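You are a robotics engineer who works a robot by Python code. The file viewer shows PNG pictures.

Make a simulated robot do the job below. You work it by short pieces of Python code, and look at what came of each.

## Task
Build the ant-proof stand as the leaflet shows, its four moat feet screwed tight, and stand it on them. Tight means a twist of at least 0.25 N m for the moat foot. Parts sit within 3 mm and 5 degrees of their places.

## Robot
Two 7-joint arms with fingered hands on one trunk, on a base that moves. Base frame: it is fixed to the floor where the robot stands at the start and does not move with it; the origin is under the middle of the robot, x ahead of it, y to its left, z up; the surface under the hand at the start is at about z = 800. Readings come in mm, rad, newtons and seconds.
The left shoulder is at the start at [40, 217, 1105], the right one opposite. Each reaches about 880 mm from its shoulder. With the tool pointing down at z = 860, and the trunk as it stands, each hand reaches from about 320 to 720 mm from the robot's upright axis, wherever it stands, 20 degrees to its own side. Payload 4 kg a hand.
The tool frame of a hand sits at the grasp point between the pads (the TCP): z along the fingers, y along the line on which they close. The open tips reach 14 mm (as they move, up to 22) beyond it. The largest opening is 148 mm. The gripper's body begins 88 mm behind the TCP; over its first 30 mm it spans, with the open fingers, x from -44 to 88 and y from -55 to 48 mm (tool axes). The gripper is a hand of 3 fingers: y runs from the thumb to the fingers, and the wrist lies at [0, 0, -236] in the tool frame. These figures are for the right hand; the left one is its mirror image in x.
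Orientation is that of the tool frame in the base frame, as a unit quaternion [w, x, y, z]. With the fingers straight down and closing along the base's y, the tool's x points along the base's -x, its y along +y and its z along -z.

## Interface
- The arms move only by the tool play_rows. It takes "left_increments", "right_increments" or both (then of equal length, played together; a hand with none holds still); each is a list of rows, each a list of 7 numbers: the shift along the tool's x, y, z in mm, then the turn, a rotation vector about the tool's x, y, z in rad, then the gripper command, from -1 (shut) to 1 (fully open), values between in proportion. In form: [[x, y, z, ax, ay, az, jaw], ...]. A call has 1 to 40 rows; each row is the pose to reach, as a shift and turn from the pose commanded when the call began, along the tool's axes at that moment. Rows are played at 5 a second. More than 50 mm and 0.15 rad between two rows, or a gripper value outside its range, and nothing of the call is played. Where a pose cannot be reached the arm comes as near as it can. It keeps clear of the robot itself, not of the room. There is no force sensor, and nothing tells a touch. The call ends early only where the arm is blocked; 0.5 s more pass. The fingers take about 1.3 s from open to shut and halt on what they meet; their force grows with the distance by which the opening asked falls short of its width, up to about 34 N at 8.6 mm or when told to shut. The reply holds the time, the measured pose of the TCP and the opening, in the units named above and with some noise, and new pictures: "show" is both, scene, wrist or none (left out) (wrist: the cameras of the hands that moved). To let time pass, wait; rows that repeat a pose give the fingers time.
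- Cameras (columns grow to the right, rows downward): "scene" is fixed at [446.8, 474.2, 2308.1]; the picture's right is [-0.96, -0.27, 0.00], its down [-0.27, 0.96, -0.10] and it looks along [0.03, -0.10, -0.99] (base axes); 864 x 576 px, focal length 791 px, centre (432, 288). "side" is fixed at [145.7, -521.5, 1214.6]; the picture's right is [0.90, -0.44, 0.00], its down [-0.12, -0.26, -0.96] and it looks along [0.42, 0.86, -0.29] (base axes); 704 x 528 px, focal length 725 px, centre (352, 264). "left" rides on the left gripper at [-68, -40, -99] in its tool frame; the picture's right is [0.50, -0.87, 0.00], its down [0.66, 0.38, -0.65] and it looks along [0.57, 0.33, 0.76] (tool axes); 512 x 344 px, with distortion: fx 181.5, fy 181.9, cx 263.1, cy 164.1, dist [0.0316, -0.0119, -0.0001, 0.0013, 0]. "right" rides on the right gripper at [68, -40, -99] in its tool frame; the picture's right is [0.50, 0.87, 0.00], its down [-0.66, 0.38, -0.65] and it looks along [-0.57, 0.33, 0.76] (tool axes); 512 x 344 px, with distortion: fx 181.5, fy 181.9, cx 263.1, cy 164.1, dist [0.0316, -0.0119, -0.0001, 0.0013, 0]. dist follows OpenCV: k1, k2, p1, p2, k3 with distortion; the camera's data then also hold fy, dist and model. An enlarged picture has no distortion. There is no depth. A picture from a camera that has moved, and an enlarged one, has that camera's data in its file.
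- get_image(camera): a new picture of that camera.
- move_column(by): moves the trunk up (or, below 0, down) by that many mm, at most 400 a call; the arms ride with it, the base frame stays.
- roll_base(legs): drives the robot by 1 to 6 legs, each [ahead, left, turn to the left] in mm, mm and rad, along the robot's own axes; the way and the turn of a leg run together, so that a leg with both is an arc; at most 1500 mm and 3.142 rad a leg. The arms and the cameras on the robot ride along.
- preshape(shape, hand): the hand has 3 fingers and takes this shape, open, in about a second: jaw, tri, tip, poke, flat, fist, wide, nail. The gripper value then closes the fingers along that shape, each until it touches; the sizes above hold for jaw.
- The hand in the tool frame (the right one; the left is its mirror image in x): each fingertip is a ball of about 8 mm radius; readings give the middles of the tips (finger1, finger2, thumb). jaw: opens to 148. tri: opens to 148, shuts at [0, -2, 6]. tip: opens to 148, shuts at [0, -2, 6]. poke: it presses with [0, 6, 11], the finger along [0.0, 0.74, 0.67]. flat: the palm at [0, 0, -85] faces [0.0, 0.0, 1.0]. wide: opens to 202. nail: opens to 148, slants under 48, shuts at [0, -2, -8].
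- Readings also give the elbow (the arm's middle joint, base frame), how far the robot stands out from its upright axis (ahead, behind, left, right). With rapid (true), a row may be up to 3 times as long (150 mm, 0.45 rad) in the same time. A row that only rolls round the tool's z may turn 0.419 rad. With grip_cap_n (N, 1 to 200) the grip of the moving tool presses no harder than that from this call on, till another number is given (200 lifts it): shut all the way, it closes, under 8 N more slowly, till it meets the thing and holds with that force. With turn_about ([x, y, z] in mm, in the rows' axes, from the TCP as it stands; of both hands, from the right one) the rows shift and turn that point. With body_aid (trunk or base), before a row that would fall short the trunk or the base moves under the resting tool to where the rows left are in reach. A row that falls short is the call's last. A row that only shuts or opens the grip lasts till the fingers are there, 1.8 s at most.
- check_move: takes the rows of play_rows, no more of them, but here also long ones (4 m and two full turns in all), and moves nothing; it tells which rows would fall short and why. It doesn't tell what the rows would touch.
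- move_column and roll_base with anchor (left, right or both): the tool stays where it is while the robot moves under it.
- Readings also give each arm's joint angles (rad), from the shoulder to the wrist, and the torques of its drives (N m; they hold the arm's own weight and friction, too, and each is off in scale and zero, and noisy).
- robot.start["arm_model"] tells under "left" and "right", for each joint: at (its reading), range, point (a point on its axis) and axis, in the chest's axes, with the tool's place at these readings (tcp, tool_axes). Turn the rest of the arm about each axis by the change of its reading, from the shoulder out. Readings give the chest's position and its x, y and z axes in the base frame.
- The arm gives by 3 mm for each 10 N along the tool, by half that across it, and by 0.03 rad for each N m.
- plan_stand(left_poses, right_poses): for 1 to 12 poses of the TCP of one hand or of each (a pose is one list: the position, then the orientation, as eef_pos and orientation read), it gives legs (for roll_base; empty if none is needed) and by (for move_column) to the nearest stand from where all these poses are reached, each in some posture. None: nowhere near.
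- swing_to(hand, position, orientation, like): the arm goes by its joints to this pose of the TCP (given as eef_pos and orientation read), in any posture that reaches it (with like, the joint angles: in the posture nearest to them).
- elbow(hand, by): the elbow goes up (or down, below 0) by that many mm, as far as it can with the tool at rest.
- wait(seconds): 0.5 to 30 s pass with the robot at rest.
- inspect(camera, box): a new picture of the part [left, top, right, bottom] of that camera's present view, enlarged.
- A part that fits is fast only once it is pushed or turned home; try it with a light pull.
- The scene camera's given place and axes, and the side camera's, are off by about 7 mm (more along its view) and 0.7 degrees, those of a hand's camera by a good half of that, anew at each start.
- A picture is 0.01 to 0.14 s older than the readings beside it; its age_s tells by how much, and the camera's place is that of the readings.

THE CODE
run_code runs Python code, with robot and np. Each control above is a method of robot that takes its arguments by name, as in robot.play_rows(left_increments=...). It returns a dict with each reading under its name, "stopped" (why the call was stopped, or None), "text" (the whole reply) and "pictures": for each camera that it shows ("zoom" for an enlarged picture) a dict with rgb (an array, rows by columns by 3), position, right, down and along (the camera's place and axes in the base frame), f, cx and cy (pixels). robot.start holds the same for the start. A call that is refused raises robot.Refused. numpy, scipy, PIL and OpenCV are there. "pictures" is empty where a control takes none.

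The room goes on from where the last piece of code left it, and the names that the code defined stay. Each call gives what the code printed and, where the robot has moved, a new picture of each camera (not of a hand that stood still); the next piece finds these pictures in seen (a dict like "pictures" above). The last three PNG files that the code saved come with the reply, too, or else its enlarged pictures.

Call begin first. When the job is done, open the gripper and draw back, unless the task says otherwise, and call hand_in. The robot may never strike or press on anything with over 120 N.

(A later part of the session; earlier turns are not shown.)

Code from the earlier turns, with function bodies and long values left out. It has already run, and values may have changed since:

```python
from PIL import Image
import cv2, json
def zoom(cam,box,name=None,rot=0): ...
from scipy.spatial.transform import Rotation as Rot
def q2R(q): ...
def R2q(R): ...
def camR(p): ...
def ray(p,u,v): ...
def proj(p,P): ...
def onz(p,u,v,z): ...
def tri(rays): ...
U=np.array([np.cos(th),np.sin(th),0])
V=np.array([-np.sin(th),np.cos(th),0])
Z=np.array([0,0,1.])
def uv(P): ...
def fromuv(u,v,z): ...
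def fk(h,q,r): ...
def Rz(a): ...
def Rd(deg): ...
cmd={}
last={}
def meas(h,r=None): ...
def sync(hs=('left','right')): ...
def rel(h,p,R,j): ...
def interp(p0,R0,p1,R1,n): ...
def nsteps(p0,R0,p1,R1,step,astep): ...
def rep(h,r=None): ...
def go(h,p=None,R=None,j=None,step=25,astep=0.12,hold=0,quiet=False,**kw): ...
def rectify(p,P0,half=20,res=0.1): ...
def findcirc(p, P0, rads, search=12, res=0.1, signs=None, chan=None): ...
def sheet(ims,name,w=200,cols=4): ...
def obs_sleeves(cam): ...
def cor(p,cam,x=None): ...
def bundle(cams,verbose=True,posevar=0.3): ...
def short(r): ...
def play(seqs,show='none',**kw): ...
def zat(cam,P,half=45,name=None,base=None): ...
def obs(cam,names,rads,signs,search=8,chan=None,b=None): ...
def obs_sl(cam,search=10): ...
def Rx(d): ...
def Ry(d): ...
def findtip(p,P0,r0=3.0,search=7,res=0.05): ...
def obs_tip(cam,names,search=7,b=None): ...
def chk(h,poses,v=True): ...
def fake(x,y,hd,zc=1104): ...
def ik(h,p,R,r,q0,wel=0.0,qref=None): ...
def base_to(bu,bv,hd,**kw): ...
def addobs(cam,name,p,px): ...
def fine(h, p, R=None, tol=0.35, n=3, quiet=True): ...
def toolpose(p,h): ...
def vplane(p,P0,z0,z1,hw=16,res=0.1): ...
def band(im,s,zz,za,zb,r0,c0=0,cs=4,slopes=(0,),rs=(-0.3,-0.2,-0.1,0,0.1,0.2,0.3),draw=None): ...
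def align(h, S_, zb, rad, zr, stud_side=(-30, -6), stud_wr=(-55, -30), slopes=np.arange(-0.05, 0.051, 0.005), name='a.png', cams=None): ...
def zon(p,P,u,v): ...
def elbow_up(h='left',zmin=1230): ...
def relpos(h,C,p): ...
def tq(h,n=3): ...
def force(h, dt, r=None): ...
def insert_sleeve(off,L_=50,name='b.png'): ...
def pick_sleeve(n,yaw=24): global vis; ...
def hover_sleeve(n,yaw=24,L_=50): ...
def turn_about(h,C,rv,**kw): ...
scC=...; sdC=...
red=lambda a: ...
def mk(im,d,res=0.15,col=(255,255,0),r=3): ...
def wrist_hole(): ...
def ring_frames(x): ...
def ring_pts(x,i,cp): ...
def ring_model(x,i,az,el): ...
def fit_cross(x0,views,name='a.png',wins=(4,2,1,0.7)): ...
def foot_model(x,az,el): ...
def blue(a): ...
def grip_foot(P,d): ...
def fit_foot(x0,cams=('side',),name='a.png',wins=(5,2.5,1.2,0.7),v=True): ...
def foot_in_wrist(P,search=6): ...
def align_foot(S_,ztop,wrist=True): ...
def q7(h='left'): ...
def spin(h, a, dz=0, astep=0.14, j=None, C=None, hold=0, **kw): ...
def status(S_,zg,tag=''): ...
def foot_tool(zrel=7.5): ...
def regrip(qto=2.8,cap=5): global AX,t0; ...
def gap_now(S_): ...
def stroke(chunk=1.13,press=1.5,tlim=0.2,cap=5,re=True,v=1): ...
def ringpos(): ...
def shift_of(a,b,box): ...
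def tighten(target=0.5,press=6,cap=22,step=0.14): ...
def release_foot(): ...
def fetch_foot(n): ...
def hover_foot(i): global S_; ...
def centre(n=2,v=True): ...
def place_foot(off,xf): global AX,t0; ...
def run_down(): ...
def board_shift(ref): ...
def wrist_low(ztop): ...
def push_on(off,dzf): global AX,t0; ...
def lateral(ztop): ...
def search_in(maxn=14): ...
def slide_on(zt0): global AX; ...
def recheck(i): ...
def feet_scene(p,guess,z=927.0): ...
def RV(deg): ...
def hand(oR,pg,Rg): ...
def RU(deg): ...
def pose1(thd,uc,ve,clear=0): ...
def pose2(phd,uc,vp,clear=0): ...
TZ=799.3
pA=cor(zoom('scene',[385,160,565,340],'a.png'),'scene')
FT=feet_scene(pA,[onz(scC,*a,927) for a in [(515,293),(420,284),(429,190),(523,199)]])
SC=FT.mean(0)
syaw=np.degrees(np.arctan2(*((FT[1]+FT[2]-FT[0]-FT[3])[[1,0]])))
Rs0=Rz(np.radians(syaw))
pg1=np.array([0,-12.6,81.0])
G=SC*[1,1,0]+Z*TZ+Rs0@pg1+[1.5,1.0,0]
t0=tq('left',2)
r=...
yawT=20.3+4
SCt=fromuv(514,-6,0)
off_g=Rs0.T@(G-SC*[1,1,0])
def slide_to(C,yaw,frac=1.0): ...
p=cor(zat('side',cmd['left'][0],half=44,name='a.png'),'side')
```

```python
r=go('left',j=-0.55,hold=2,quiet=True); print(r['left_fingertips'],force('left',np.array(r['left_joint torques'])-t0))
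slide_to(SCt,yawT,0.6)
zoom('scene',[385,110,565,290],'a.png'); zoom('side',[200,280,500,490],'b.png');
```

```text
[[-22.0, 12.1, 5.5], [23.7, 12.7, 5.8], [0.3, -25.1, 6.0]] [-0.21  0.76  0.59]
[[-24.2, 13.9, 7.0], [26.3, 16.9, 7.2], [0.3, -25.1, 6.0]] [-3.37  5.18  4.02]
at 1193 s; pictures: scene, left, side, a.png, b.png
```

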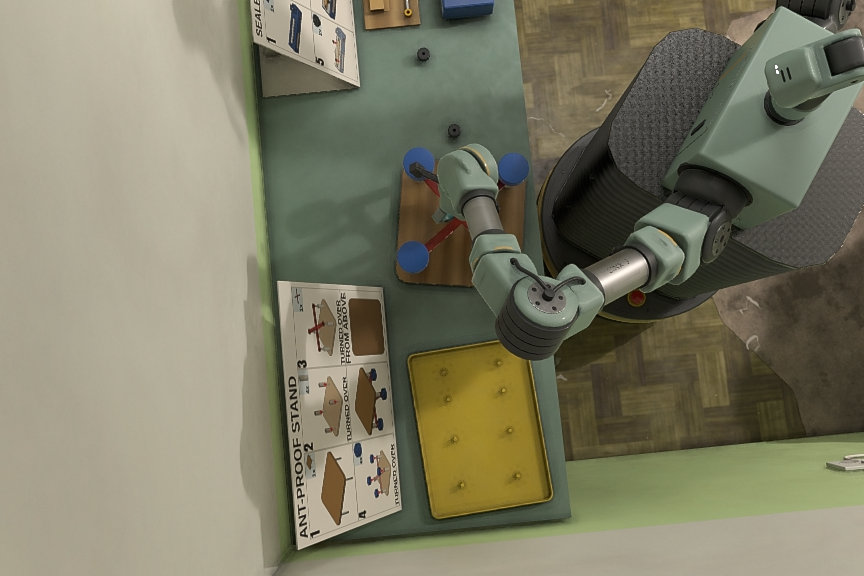

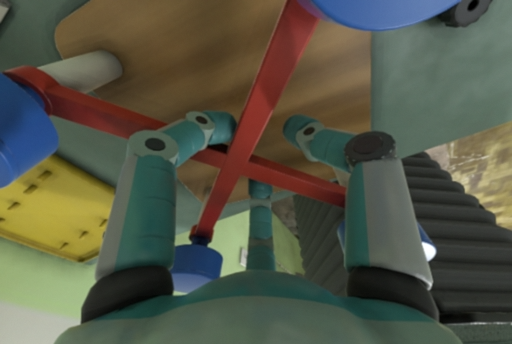

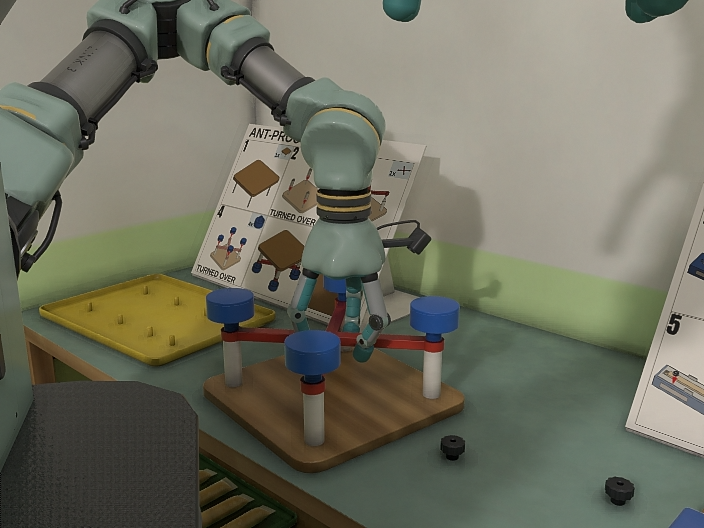

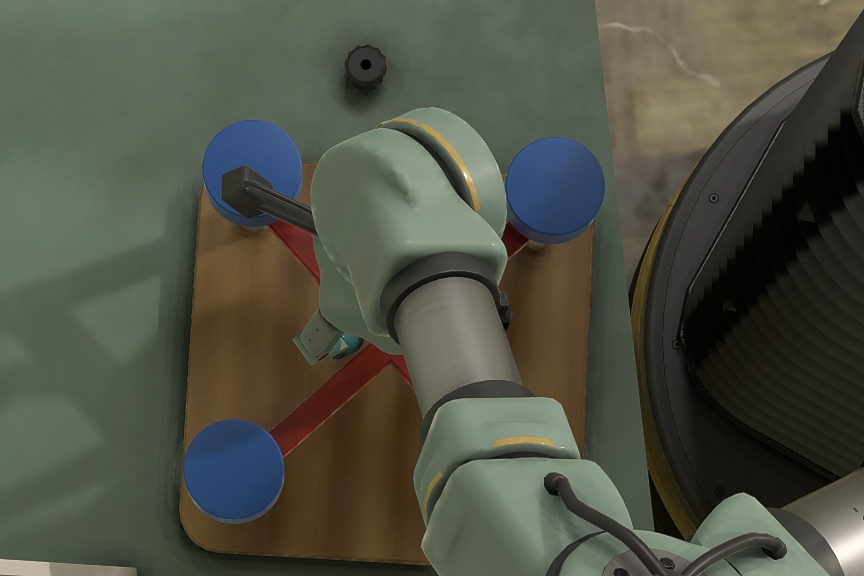

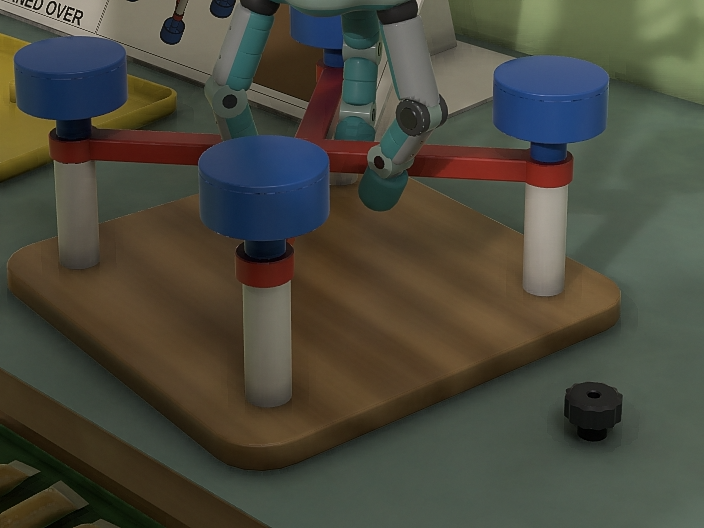

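```python
go('left',cmd['left'][0]+10*V,j=-0.15,step=4,hold=1,quiet=True)
go('left',cmd['left'][0]*[1,1,0]+[0,0,1000],step=15,quiet=True)
go('left',(380,450,1020),Rd(24),quiet=True)
def stand_flat(guess,name='a.png'):
    global FT,SC,syaw
    c=proj(scC,np.mean(guess,0)); p=cor(zoom('scene',[int(c[0]-110),int(c[1]-85),int(c[0]+110),int(c[1]+85)],name),'scene')
    FT=feet_scene(p,guess); SC=FT.mean(0); syaw=np.degrees(np.arctan2(*((FT[1]+FT[2]-FT[0]-FT[3])[[1,0]]))); print('stand',uv(SC),syaw)
def feet_of(C,yaw): return np.array([C*[1,1,0]+Rz(np.radians(yaw))@np.array([a,b,927]) for a,b in [(-85,85),(85,85),(85,-85),(-85,-85)]])
f1,f3=onz(scC,412.5,256.5,927),onz(scC,513,169,927)
stand_flat(feet_of((f1+f3)/2,np.degrees(np.arctan2(*((f1-f3)[[1,0]])))-45))
print([uv(a-b) for a,b in zip(feet_of(SCt,yawT),FT)])
```

```text
[371.49 266.79 927.  ] [440.97 121.33 927.  ] [np.float64(28.00406927988092)] 0.08
[537.58 302.65 927.  ] [609.2   97.35 927.  ] [np.float64(28.0944279798952)] 0.07
[573.53 136.23 927.  ] [585.17 -71.21 927.  ] [np.float64(28.065568325398075)] 0.05
[407.32 100.29 927.  ] [416.82 -47.25 927.  ] [np.float64(27.9517003394849)] 0.09
stand [513.04  25.06 927.  ] 12.192901671416973
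[array([-17.7 , -48.47,   0.  ]), array([-16.33, -12.63,   0.  ]), array([ 19.55, -13.65,   0.  ]), array([ 18.32, -49.47,   0.  ])]
at 1200 s; pictures: scene, left, side, a.png
```

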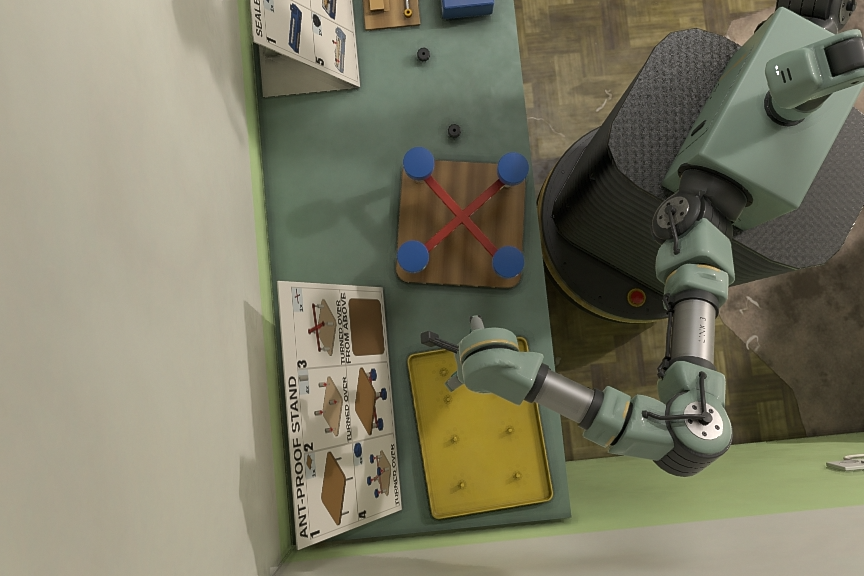

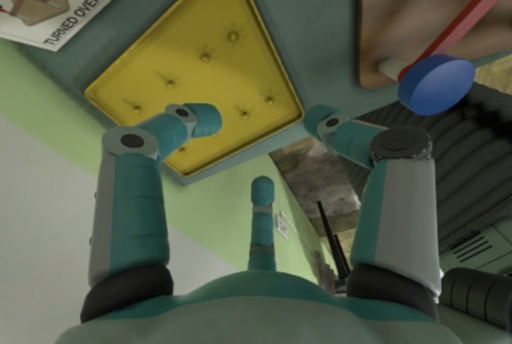

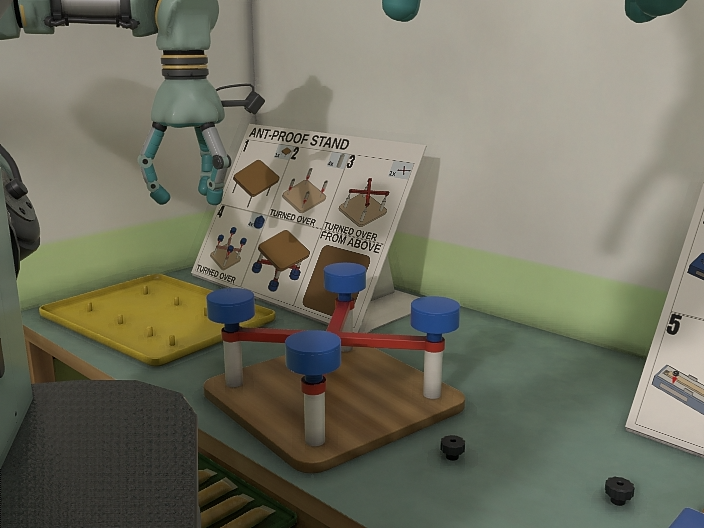

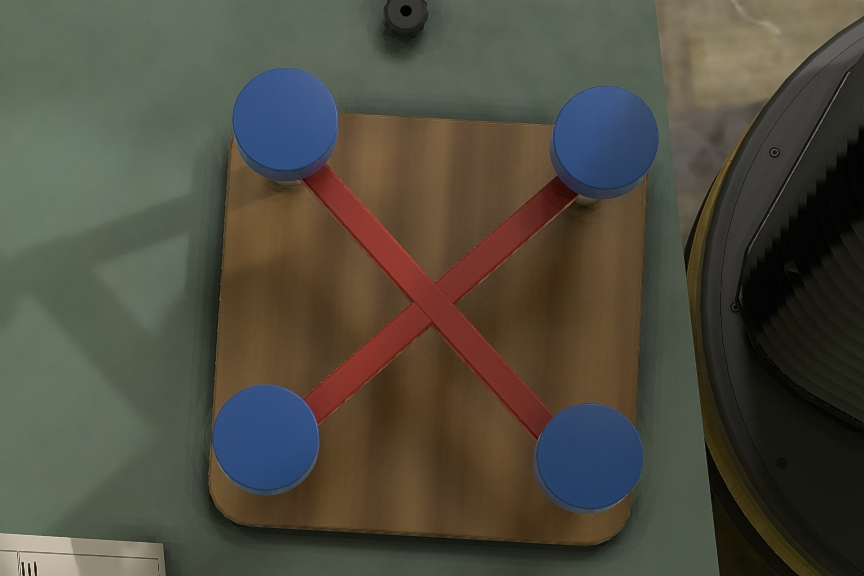

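```python
def drag(i,tgt,yaw=24):
    P=FT[i]; d=(tgt-P)*[1,1,0]
    go('left',(P[0],P[1],1000),Rd(yaw),j=0.1,quiet=True); elbow_up(zmin=1240)
    go('left',(P[0],P[1],945),quiet=True); go('left',(P[0],P[1],919.5),step=10,hold=1,quiet=True)
    centre(1); t0=tq('left',1)
    r=go('left',j=-0.22,hold=2,quiet=True,grip_cap_n=15); print(r['left_fingertips'])
    e=d/np.linalg.norm(d)
    r=go('left',cmd['left'][0]+d+2.5*e,step=4,hold=1); print(force('left',np.array(r['left_joint torques'])-t0))
    go('left',cmd['left'][0]-2.5*e,j=0.1,hold=2,quiet=True)
    go('left',cmd['left'][0]*[1,1,0]+[0,0,1000],quiet=True); go('left',(380,450,1020),Rd(24),quiet=True)
drag(3,feet_of(SCt,yawT)[3])
stand_flat(feet_of(SCt,yawT))
```

```text
centre [-0.46  0.61] dz 1.36 e 0.12
[[-31.7, 18.2, 5.8], [31.9, 18.3, 5.9], [0.2, -36.2, 6.4]]
left t 1211.7 p [442.2  59.7 918.9] err [-0.68  0.8  -0.6 ] rot(mrad,base) [-0.42  1.96  6.52] w 57.7 
   q [-0.745, 2.475, 0.798, 2.19, -1.487, 1.293, -0.094] tq [14.21, 4.45, 4.44, -3.26, -0.28, -0.95, -0.04] elb uv [ 455.36  159.32 1270.9 ]
[-2.44  3.32 -2.23]
[376.43 228.32 927.  ] [432.26  83.54 927.  ] [np.float64(28.62052014965718)] 0.32
[536.61 290.74 927.  ] [604.15  86.51 927.  ] [np.float64(28.099928647297624)] 0.06
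[596.35 131.32 927.  ] [604.87 -83.73 927.  ] [np.float64(28.091930115568104)] 0.05
[437.01  71.59 927.  ] [434.7  -84.47 927.  ] [np.float64(28.073101312008887)] 0.05
stand [518.99   0.47 927.  ] 20.920010809380244
at 1218 s; pictures: scene, left, side, a.png
```

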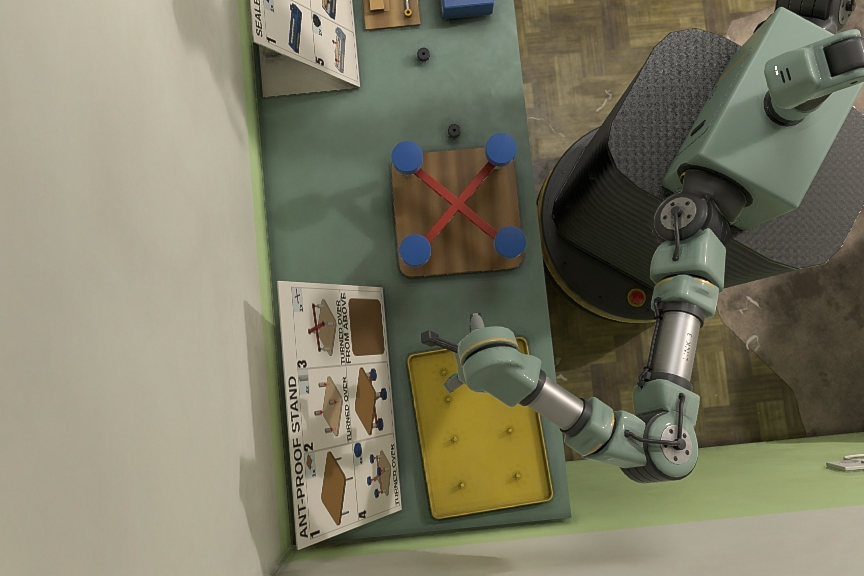

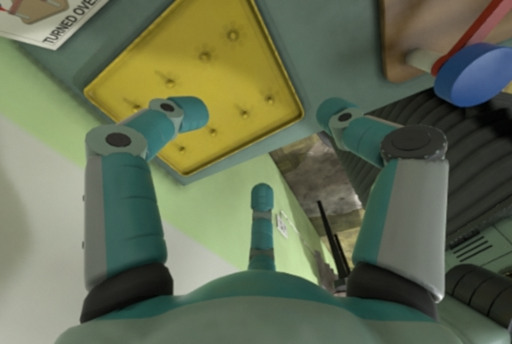

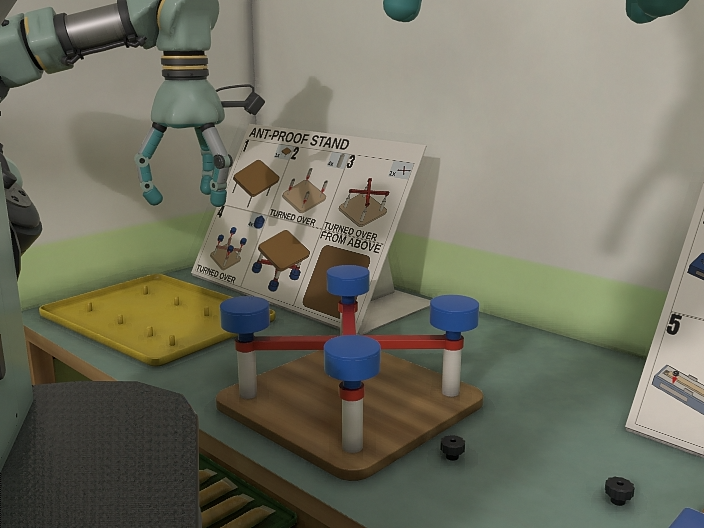

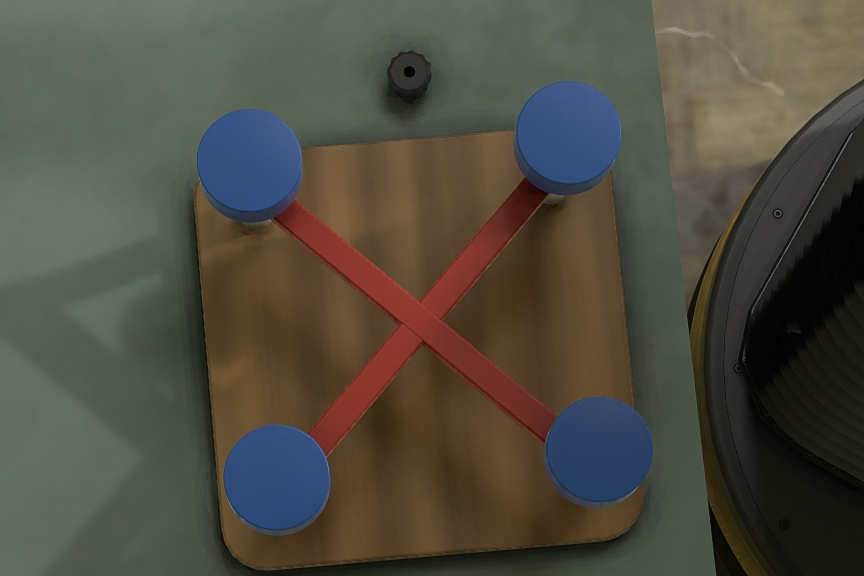

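```python
drag(3,FT[3]-17*V+2*U)
stand_flat(feet_of(fromuv(518,-5,0),22.5))
HB=120.0; HT=127.7
def tip1(thd,C,yaw):
    # stand pose (origin: middle of the flat face) after tipping by thd about its left edge
    R0=Rz(np.radians(yaw)); ax=-R0[:,0]
    o0=C*[1,1,0]+Z*TZ; e1=o0+R0@np.array([0,HB,0])
    a=min(thd,90); Ra=Rot.from_rotvec(ax*np.radians(a)).as_matrix(); o=e1+Ra@(o0-e1); R=Ra@R0
    if thd>90:
        e2=o+R@np.array([0,HB,13.5]); Rb=Rot.from_rotvec(ax*np.radians(thd-90)).as_matrix(); o=e2+Rb@(o-e2); R=Rb@R
    return o,R
pgF=np.array([-85,-85,HT-8.0]); RgF=Rd(0)
for t in [0,30,60,90,93.5]:
    o,R=tip1(t,SC,syaw); p_,R_=hand((o,R),pgF,RgF); print(t,uv(p_),'wrist',uv(p_-236*R_[:,2]),'rims',uv(o+R@np.array([-85,113,HT])),uv(o+R@np.array([85,113,HT])))
P=[hand(tip1(t,SC,syaw),pgF,RgF) for t in [0,10,20,30,40,50,60,70,80,90,93.5]]
chk('left',[(P[0][0]+80*Z,P[0][1])]+P+[(P[-1][0]-28*P[-1][1][:,2],P[-1][1])])
pT=cor(zoom('scene',[400,290,544,386],'b.png'),'scene')
```

```text
centre [-3.14  2.46] dz -0.78 e 0.10
[[-31.4, 18.7, 5.9], [30.9, 18.1, 6.5], [0.1, -36.9, 5.8]]
left t 1229.0 p [443.   57.5 919.4] err [-0.09  1.17 -0.1 ] rot(mrad,base) [-3.91 -0.83  6.1 ] w 58.6 
   q [-0.803, 2.442, 0.89, 2.189, -1.55, 1.379, -0.087] tq [13.91, 3.92, 5.01, -2.48, 0.19, -0.75, 0.1] elb uv [ 462.76  163.19 1256.8 ]
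[ 0.14  3.77 -1.28]
[376.82 228.44 927.  ] [432.67  83.52 927.  ] [np.float64(27.972633863985045)] 0.1
[535.58 289.27 927.  ] [602.67  85.49 927.  ] [np.float64(28.089254367572607)] 0.06
[596.47 130.33 927.  ] [604.64 -84.7  927.  ] [np.float64(28.09410577321762)] 0.05
[437.55  69.32 927.  ] [434.42 -86.79 927.  ] [np.float64(28.054849553106358)] 0.06
stand [518.6   -0.62 927.  ] 20.984233073329104
0 [434.62 -86.63 919.  ] wrist [ 434.62  -86.63 1155.  ] rims [432.26 111.36 927.  ] [602.25 113.39 927.  ]
30 [ 433.58    0.68 1005.46] wrist [ 432.17  118.67 1209.85] rims [431.48 176.14 913.39] [601.47 178.17 913.39]
60 [ 432.16  119.52 1036.69] wrist [ 429.72  323.89 1154.69] rims [430.89 225.44 869.21] [600.88 227.47 869.21]
90 [ 430.74  238.05 1004.3 ] wrist [ 427.93  474.03 1004.3 ] rims [430.65 246.05 806.3 ] [600.64 248.08 806.3 ]
93.5 [430.6  250.36 997.43] wrist [427.78 485.91 983.03] rims [430.65 246.26 799.32] [600.63 248.29 799.32]
[306.98 410.3  995.72] every row is in reach
at 1235 s; pictures: scene, side, a.png, b.png
```

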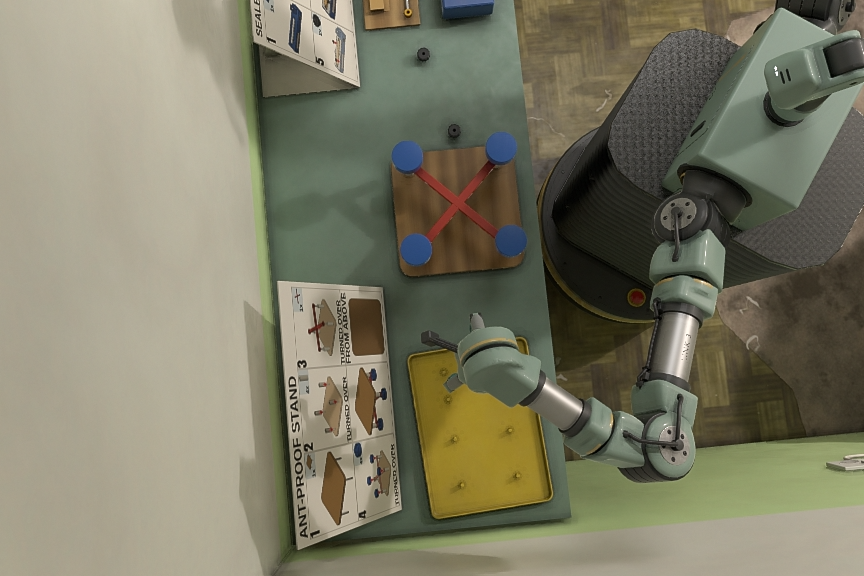

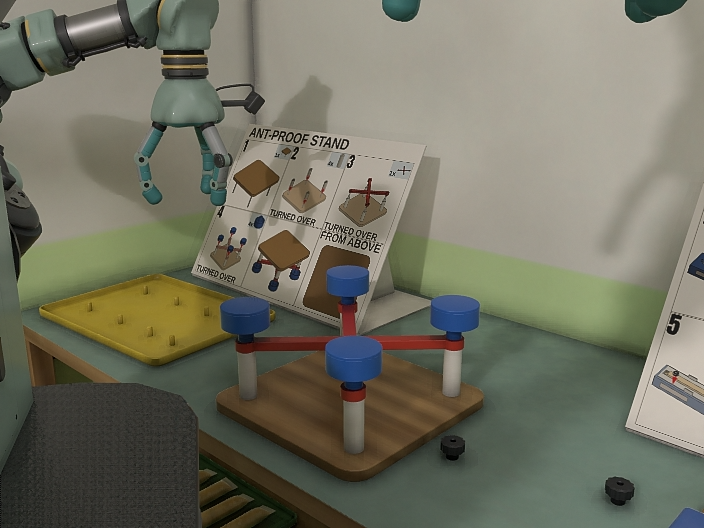

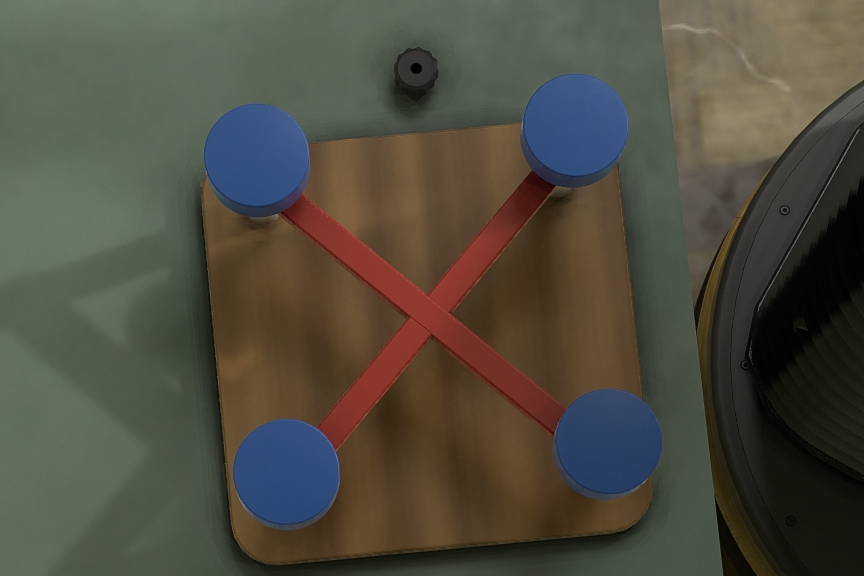

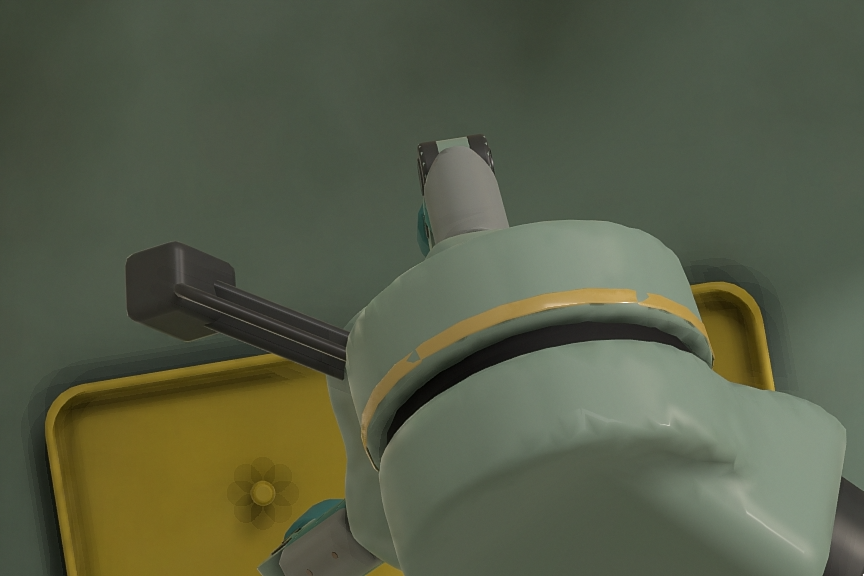

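```python
print(uv(onz(pT,100,381,809)),uv(onz(pT,700,283,809)))
P=FT[3]
go('left',(P[0],P[1],1000),Rd(syaw),j=0.1,quiet=True); elbow_up(zmin=1250)
go('left',(P[0],P[1],945),quiet=True); go('left',(P[0],P[1],918.5),step=10,hold=1,quiet=True)
c=centre(3); go('left',j=-0.1,hold=1,quiet=True)
t0=tq('left',3)
r=go('left',j=-1,hold=2,grip_cap_n=20,quiet=True); t1=tq('left',2); print(r['left_gripper_width'],r['left_fingertips'],force('left',t1-t0),t0[6]-t1[6])
pgF=np.array([-85,-85,cmd['left'][0][2]-TZ]); 
delta=cmd['left'][0]-hand(tip1(0,SC,syaw),pgF,RgF)[0]; print('delta',delta)
TH=0
def tip_to(t,sink=0.0,stepd=1.5):
    global TH
    n=int(np.ceil(abs(t-TH)/stepd)); s=[]
    for a in np.linspace(TH,t,n+1)[1:]:
        p_,R_=hand(tip1(a,SC,syaw),pgF,RgF); s.append((p_+delta-sink*Z,R_,-1))
    r=play({'left':s+[s[-1]]}); TH=t; rep('left'); print('   tips',r['left_fingertips']); return r
tip_to(5); tip_to(15)
zoom('side',[180,230,520,490],'a.png');
```

```text
[619.07 267.89 809.  ] [426.52 252.85 809.  ]
  centre [-2.05  0.67] dz -0.64 e 0.15
  centre [-0.82  0.79] dz 0.18 e 0.16
  centre [0.12 0.37] dz 0.28 e 0.11
50.8 [[-28.6, 17.0, 4.3], [24.9, 15.2, 5.3], [-0.4, -32.5, 4.4]] [-0.02 -1.05 -1.23] -0.05500000000000001
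delta [-2.72  1.1   0.  ]
left t 1248.8 p [430.1  81.4 935.3] err [-0.87  0.34 -0.61] rot(mrad,base) [-0.12 -0.22 -2.06] w 50.7 
   q [-0.733, 2.292, 0.897, 2.278, -1.574, 1.393, -0.169] tq [14.49, 4.77, 5.33, -2.94, 0.13, -0.01, 0.12] elb uv [ 460.4   217.91 1245.8 ]
   tips [[-28.6, 17.0, 4.3], [24.9, 15.2, 5.3], [-0.4, -32.5, 4.4]]
left t 1250.7 p [422.6 105.6 966.7] err [ 1.18 -0.36 -0.8 ] rot(mrad,base) [2.26 2.62 4.61] w 50.6 
   q [-0.611, 2.068, 0.925, 2.34, -1.567, 1.428, -0.251] tq [11.9, 7.29, 5.28, -2.51, 0.03, -0.39, 0.19] elb uv [ 435.41  293.04 1214.3 ]
   tips [[-29.2, 17.2, 5.2], [24.9, 15.2, 5.3], [-0.4, -32.5, 4.4]]
at 1251 s; pictures: scene, left, side, a.png
```

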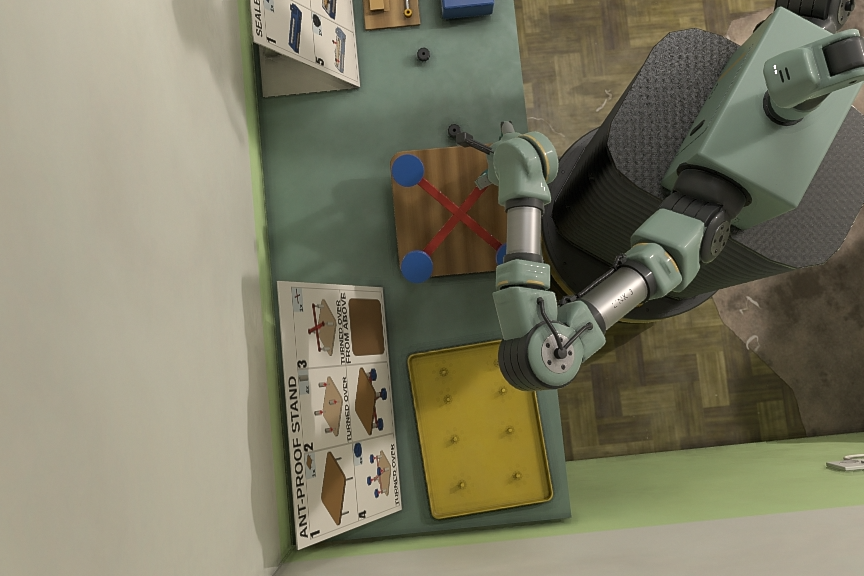

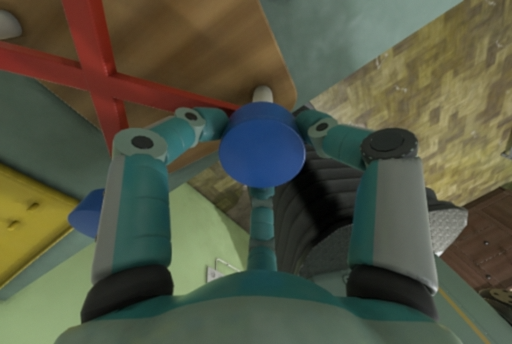

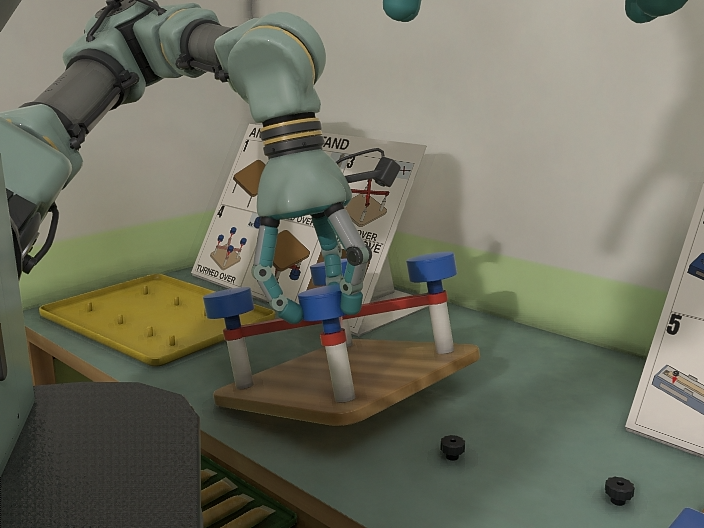

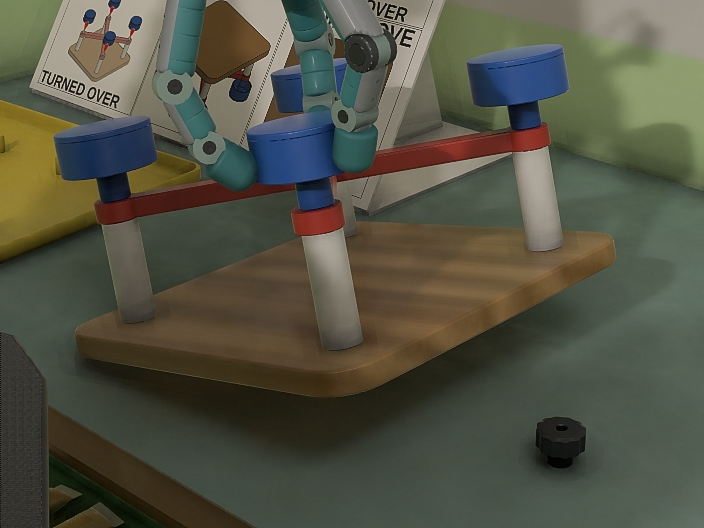

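```python
def overlay(o,R,name='a.png',box=[160,150,520,490]):
    ims=[]
    for cam,bx in (('side',box),('scene',[370,130,570,370])):
        p=cor(zoom(cam,bx),cam); im=p['rgb'].copy()
        a=np.radians(np.arange(0,360,15))
        for sx in (-85,85):
            for sy in (-85,85):
                for q in proj(p,o+np.stack([sx+28*np.cos(a),sy+28*np.sin(a),HT+0*a],1)@R.T): cv2.circle(im,(int(round(q[0])),int(round(q[1]))),1,(255,255,0),-1)
        s=np.arange(-95,96,12.66)
        for pts in ([s,120+0*s],[s,-120+0*s],[120+0*s,s],[-120+0*s,s]):
            for q in proj(p,o+np.stack([*pts,0*s],1)@R.T): cv2.circle(im,(int(round(q[0])),int(round(q[1]))),1,(0,255,255),-1)
        ims.append(im)
    Image.fromarray(ims[0]).save('a.png'); Image.fromarray(ims[1]).save('b.png')
def keep_elbow(zmin):
    z=last['r']['left_elbow'][2]
    if z<zmin:
        r=robot.elbow(hand='left',by=float(zmin+20-z)); last['r']=r; print('   elbow',z,'->',uv(r['left_elbow']),r['left_joint angles'])
for t,zm in [(25,1240),(35,1230),(45,1210),(55,1190)]:
    keep_elbow(zm); r=tip_to(t)
    if r.get('bad') or r['left_gripper_width']<44: break
overlay(*tip1(TH,SC,syaw))
```

```text
elbow 1214.3 -> [ 415.5   283.88 1256.4 ] [-0.421, 2.168, 0.648, 2.342, -1.438, 1.227, -0.264]
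left t 1253.7 p [411.  134.8 993.6] err [ 0.95 -0.8  -0.37] rot(mrad,base) [ 2.06 -2.23  3.06] w 50.4 
   q [-0.201, 1.904, 0.585, 2.379, -1.461, 1.351, -0.394] tq [8.67, 10.59, 4.92, -3.3, -0.02, -0.38, 0.25] elb uv [ 391.74  362.62 1193.  ]
   tips [[-29.2, 17.2, 5.2], [26.5, 15.4, 5.1], [-0.4, -32.5, 4.4]]
   elbow 1193.0 -> [ 357.87  353.5  1249.9 ] [-0.003, 2.08, 0.257, 2.375, -1.274, 1.098, -0.457]
left t 1257.1 p [ 397.8  167.3 1013.9] err [ 0.59 -1.78 -0.63] rot(mrad,base) [ 2.15 -3.75  1.93] w 50.4 
   q [0.569, 1.847, -0.155, 2.372, -1.319, 1.29, -0.613] tq [4.07, 10.97, 5.01, -3.67, -0.05, -0.61, 0.17] elb uv [ 334.2   416.63 1162.1 ]
   tips [[-29.2, 17.2, 5.2], [26.5, 15.4, 5.1], [-0.4, -32.5, 4.4]]
   elbow 1162.1 -> [ 300.57  405.83 1229.  ] [0.461, 2.061, -0.222, 2.368, -1.089, 1.037, -0.742]
left t 1260.0 p [ 383.7  204.1 1027.7] err [ 0.42 -1.29 -0.84] rot(mrad,base) [-1.49 -1.05 -0.15] w 50.3 
   q [0.899, 2.077, -0.661, 2.325, -0.948, 1.089, -1.026] tq [2.49, 8.89, 5.1, -3.38, 0.98, -0.6, 0.17] elb uv [ 248.35  442.52 1188.2 ]
   tips [[-29.0, 17.9, 6.2], [24.9, 15.6, 5.0], [-0.3, -32.0, 5.6]]
   elbow 1188.2 -> [ 238.93  436.95 1209.8 ] [0.808, 2.14, -0.641, 2.321, -0.85, 1.03, -1.108]
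left t 1262.9 p [ 368.7  242.8 1035.2] err [ 0.01 -0.62 -0.4 ] rot(mrad,base) [-2.4  -2.51  4.53] w 49.8 
   q [1.1, 2.189, -0.979, 2.246, -0.731, 1.124, -1.4] tq [-0.16, 6.92, 5.17, -2.09, 1.16, -0.54, 0.24] elb uv [ 198.77  459.8  1166.  ]
   tips [[-29.0, 17.9, 6.2], [26.2, 16.0, 5.4], [-0.3, -32.0, 5.6]]
at 1263 s; pictures: scene, left, side, a.png, b.png
```

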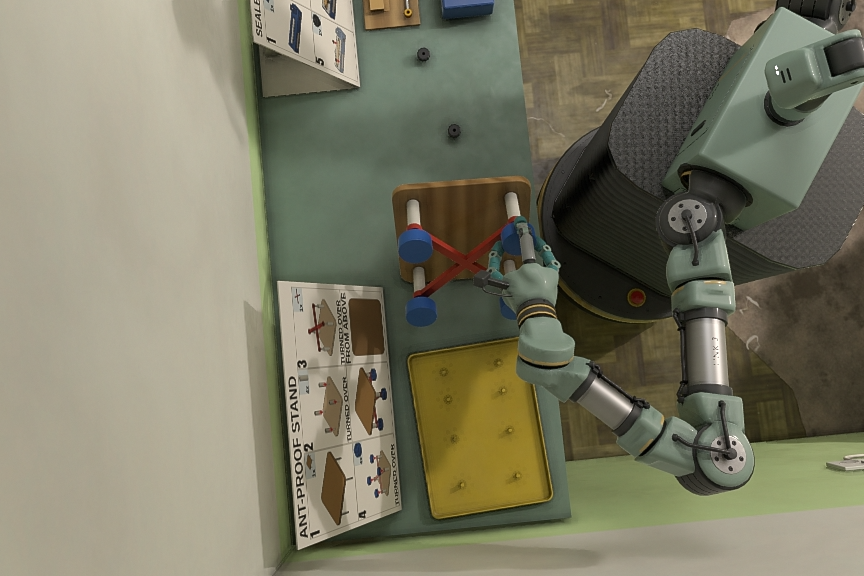

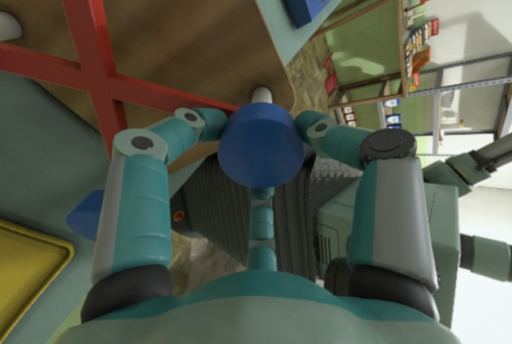

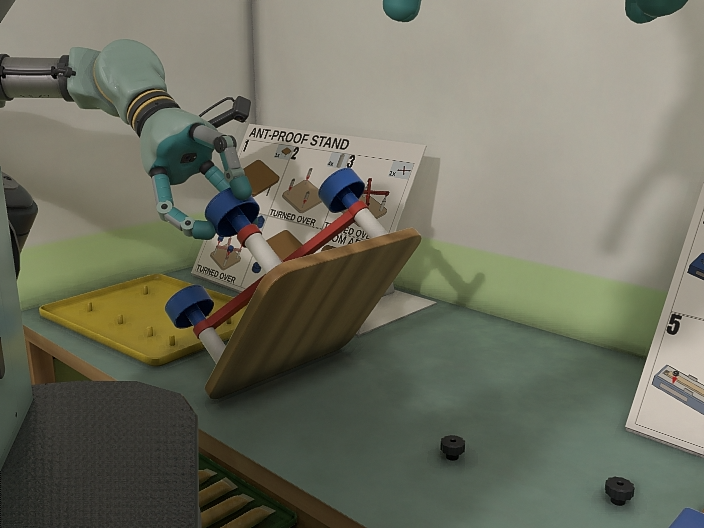

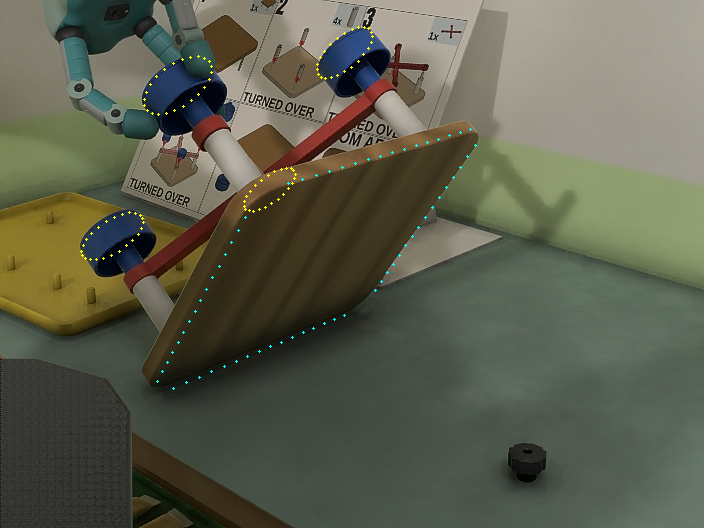

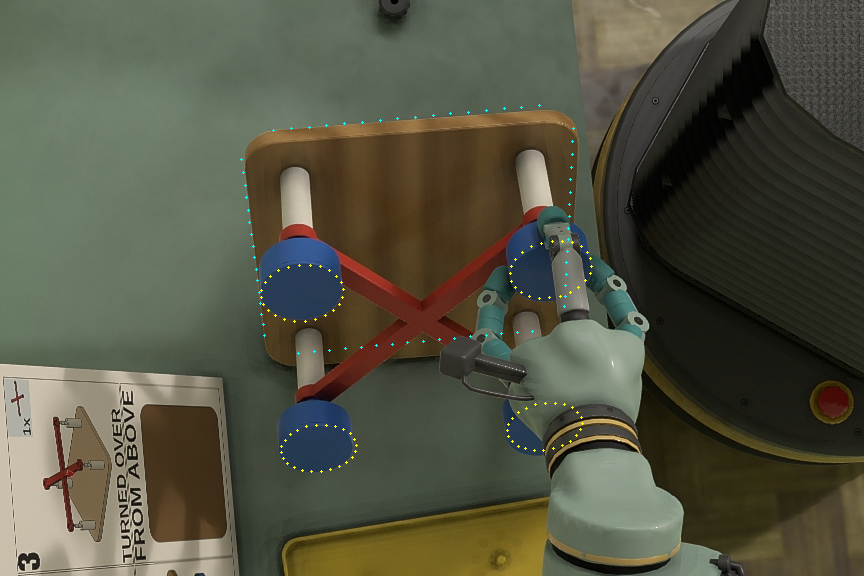

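```python
for t,zm in [(65,1150),(75,1130),(85,1110)]:
    keep_elbow(zm); r=tip_to(t)
    if r.get('bad') or r['left_gripper_width']<44 or uv(r['left_elbow'])[1]>505: break
overlay(*tip1(TH,SC,syaw))
o,R=tip1(TH,SC,syaw); zat('side',o+R@np.array([-85,113,HT]),half=44,name='c.png');
```

```text
left t 1264.7 p [ 353.   281.7 1035.1] err [-0.89 -0.31 -0.37] rot(mrad,base) [-2.42 -0.88  3.84] w 49.8 
   q [1.293, 2.241, -1.241, 2.14, -0.649, 1.271, -1.676] tq [-2.68, 4.27, 4.83, -1.4, 1.06, 0.35, 0.14] elb uv [ 168.01  472.35 1130.6 ]
   tips [[-29.0, 17.9, 6.2], [26.3, 14.4, 4.9], [-0.3, -32.0, 5.6]]
left t 1266.6 p [ 340.5  320.1 1028.1] err [ 1.18  0.1  -0.07] rot(mrad,base) [ 0.18 -3.15  6.6 ] w 50.4 
   q [1.443, 2.276, -1.463, 2.016, -0.602, 1.435, -1.915] tq [-4.24, 0.98, 4.53, 0.04, 0.83, 0.61, 0.11] elb uv [ 151.48  475.8  1096.1 ]
   tips [[-29.1, 17.9, 4.7], [26.3, 14.4, 4.9], [-0.3, -32.0, 5.6]]
   elbow 1096.1 -> [ 150.74  470.63 1122.7 ] [1.316, 2.285, -1.44, 2.014, -0.513, 1.417, -2.019]
left t 1269.6 p [ 324.5  356.1 1014.3] err [-0.93 -0.13  0.39] rot(mrad,base) [-3.74 -0.01  9.73] w 50.5 
   q [1.457, 2.285, -1.656, 1.869, -0.51, 1.62, -2.229] tq [-5.4, 1.12, 4.68, 0.54, 0.39, 0.31, 0.12] elb uv [ 147.    474.36 1088.3 ]
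   tips [[-28.2, 16.7, 5.3], [25.8, 14.1, 5.1], [-0.3, -33.1, 5.1]]
at 1270 s; pictures: scene, left, side, a.png, b.png, c.png
```

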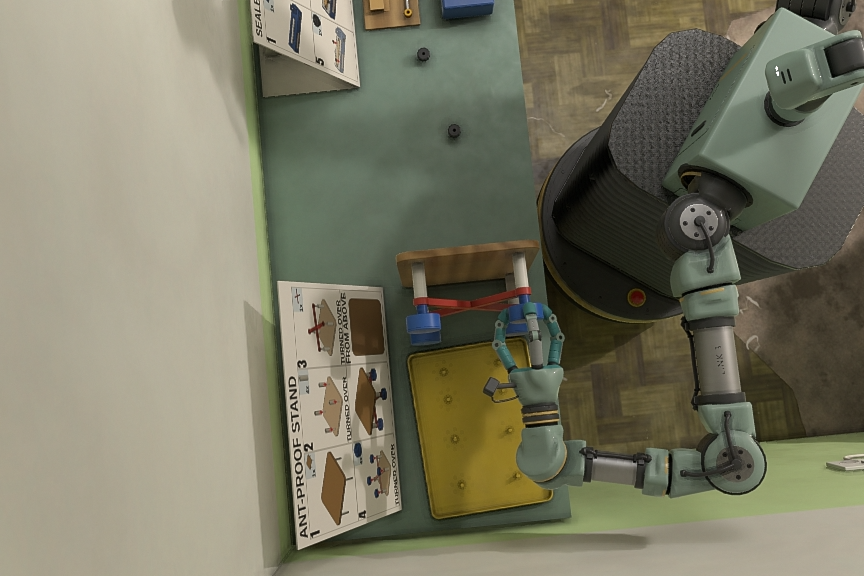

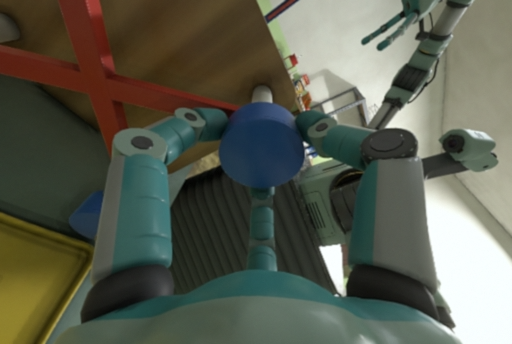

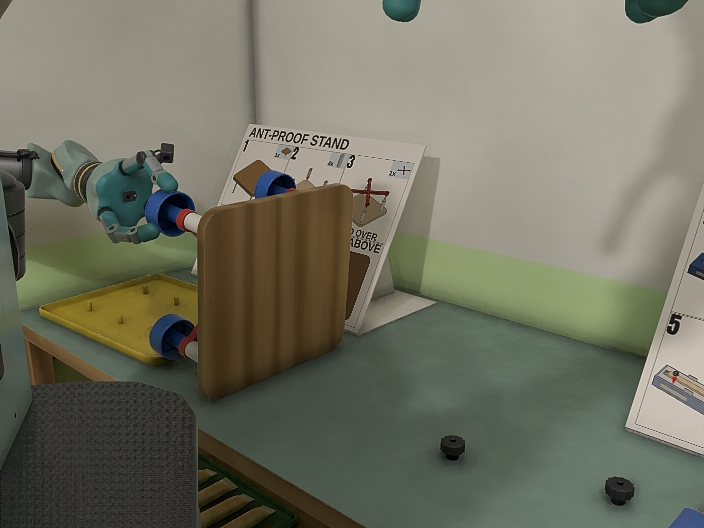

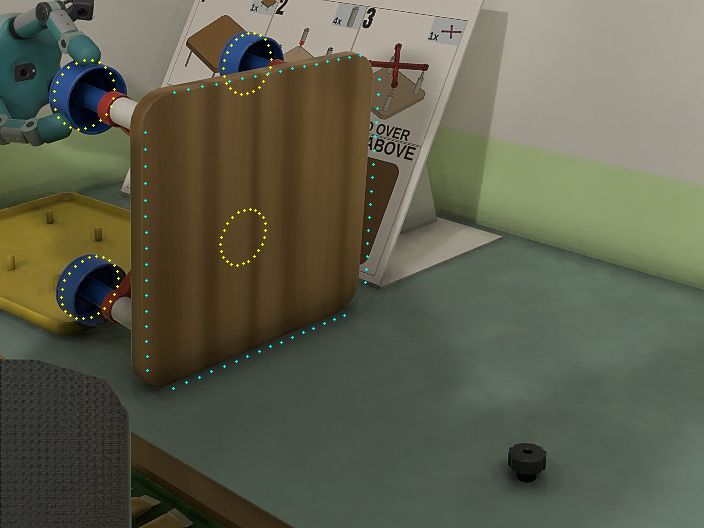

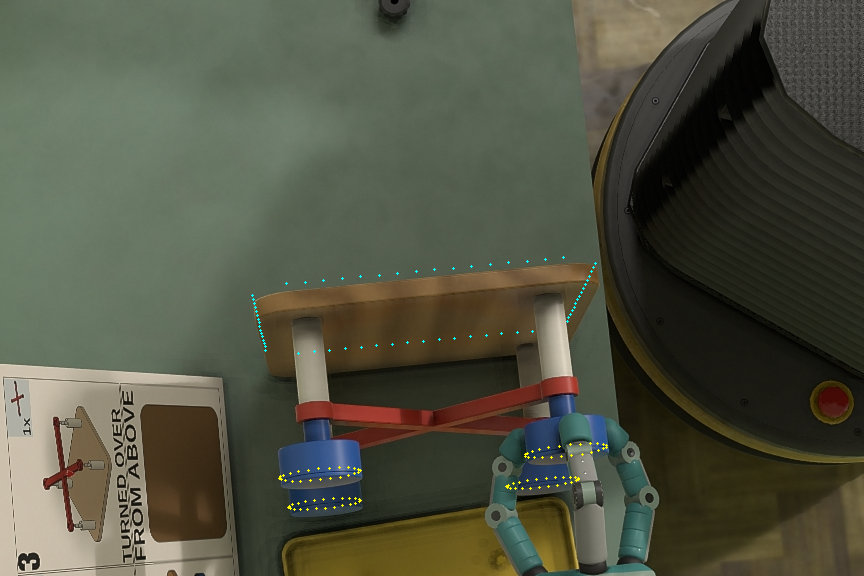

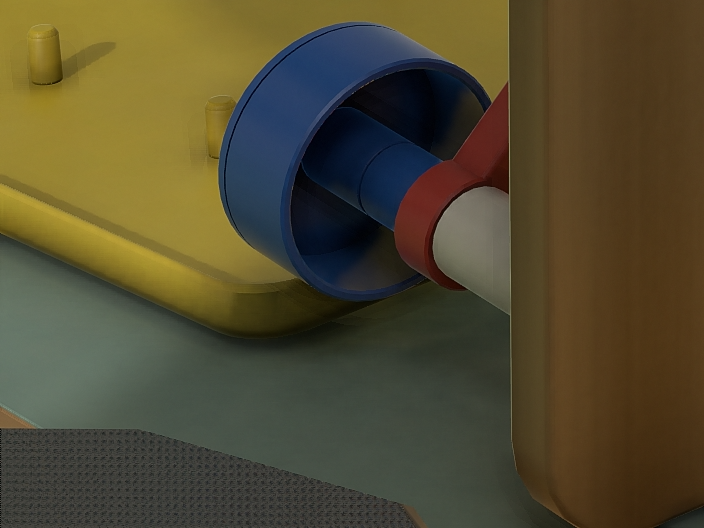

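```python
piv=fromuv(614,125,0); da=np.radians(2.3)
go('left',cmd['left'][0]+1.5*Z,quiet=True)
p0,R0=cmd['left']; go('left',piv+Rz(da)@(p0-piv),Rz(da)@R0,step=1.5,hold=1)
SC=piv+Rz(da)@(SC-piv); syaw+=2.3; delta=Rz(da)@delta
r=tip_to(89,stepd=1)
overlay(*tip1(TH,SC,syaw))
zoom('scene',[480,300,560,360],'c.png');
```

```text
left t 1271.6 p [ 324.2  350.5 1015.5] err [-0.35  2.61  0.09] rot(mrad,base) [ 1.37  4.97 10.24] w 50.7 
   q [1.449, 2.318, -1.646, 1.925, -0.473, 1.536, -2.187] tq [-6.42, 1.11, 4.45, 0.88, 0.38, 0.17, 0.16] elb uv [ 136.22  476.33 1091.4 ]
left t 1272.8 p [ 317.4  362.1 1008.2] err [-1.33  0.68  1.85] rot(mrad,base) [ 3.38 -2.96  6.68] w 50.7 
   q [1.513, 2.311, -1.735, 1.866, -0.482, 1.621, -2.271] tq [-5.87, -0.62, 4.33, -0.04, 0.32, -0.26, 0.09] elb uv [ 136.75  476.34 1075.5 ]
   tips [[-28.2, 16.7, 5.3], [25.9, 15.1, 4.9], [-0.3, -33.1, 5.1]]
at 1273 s; pictures: scene, left, side, a.png, b.png, c.png
```

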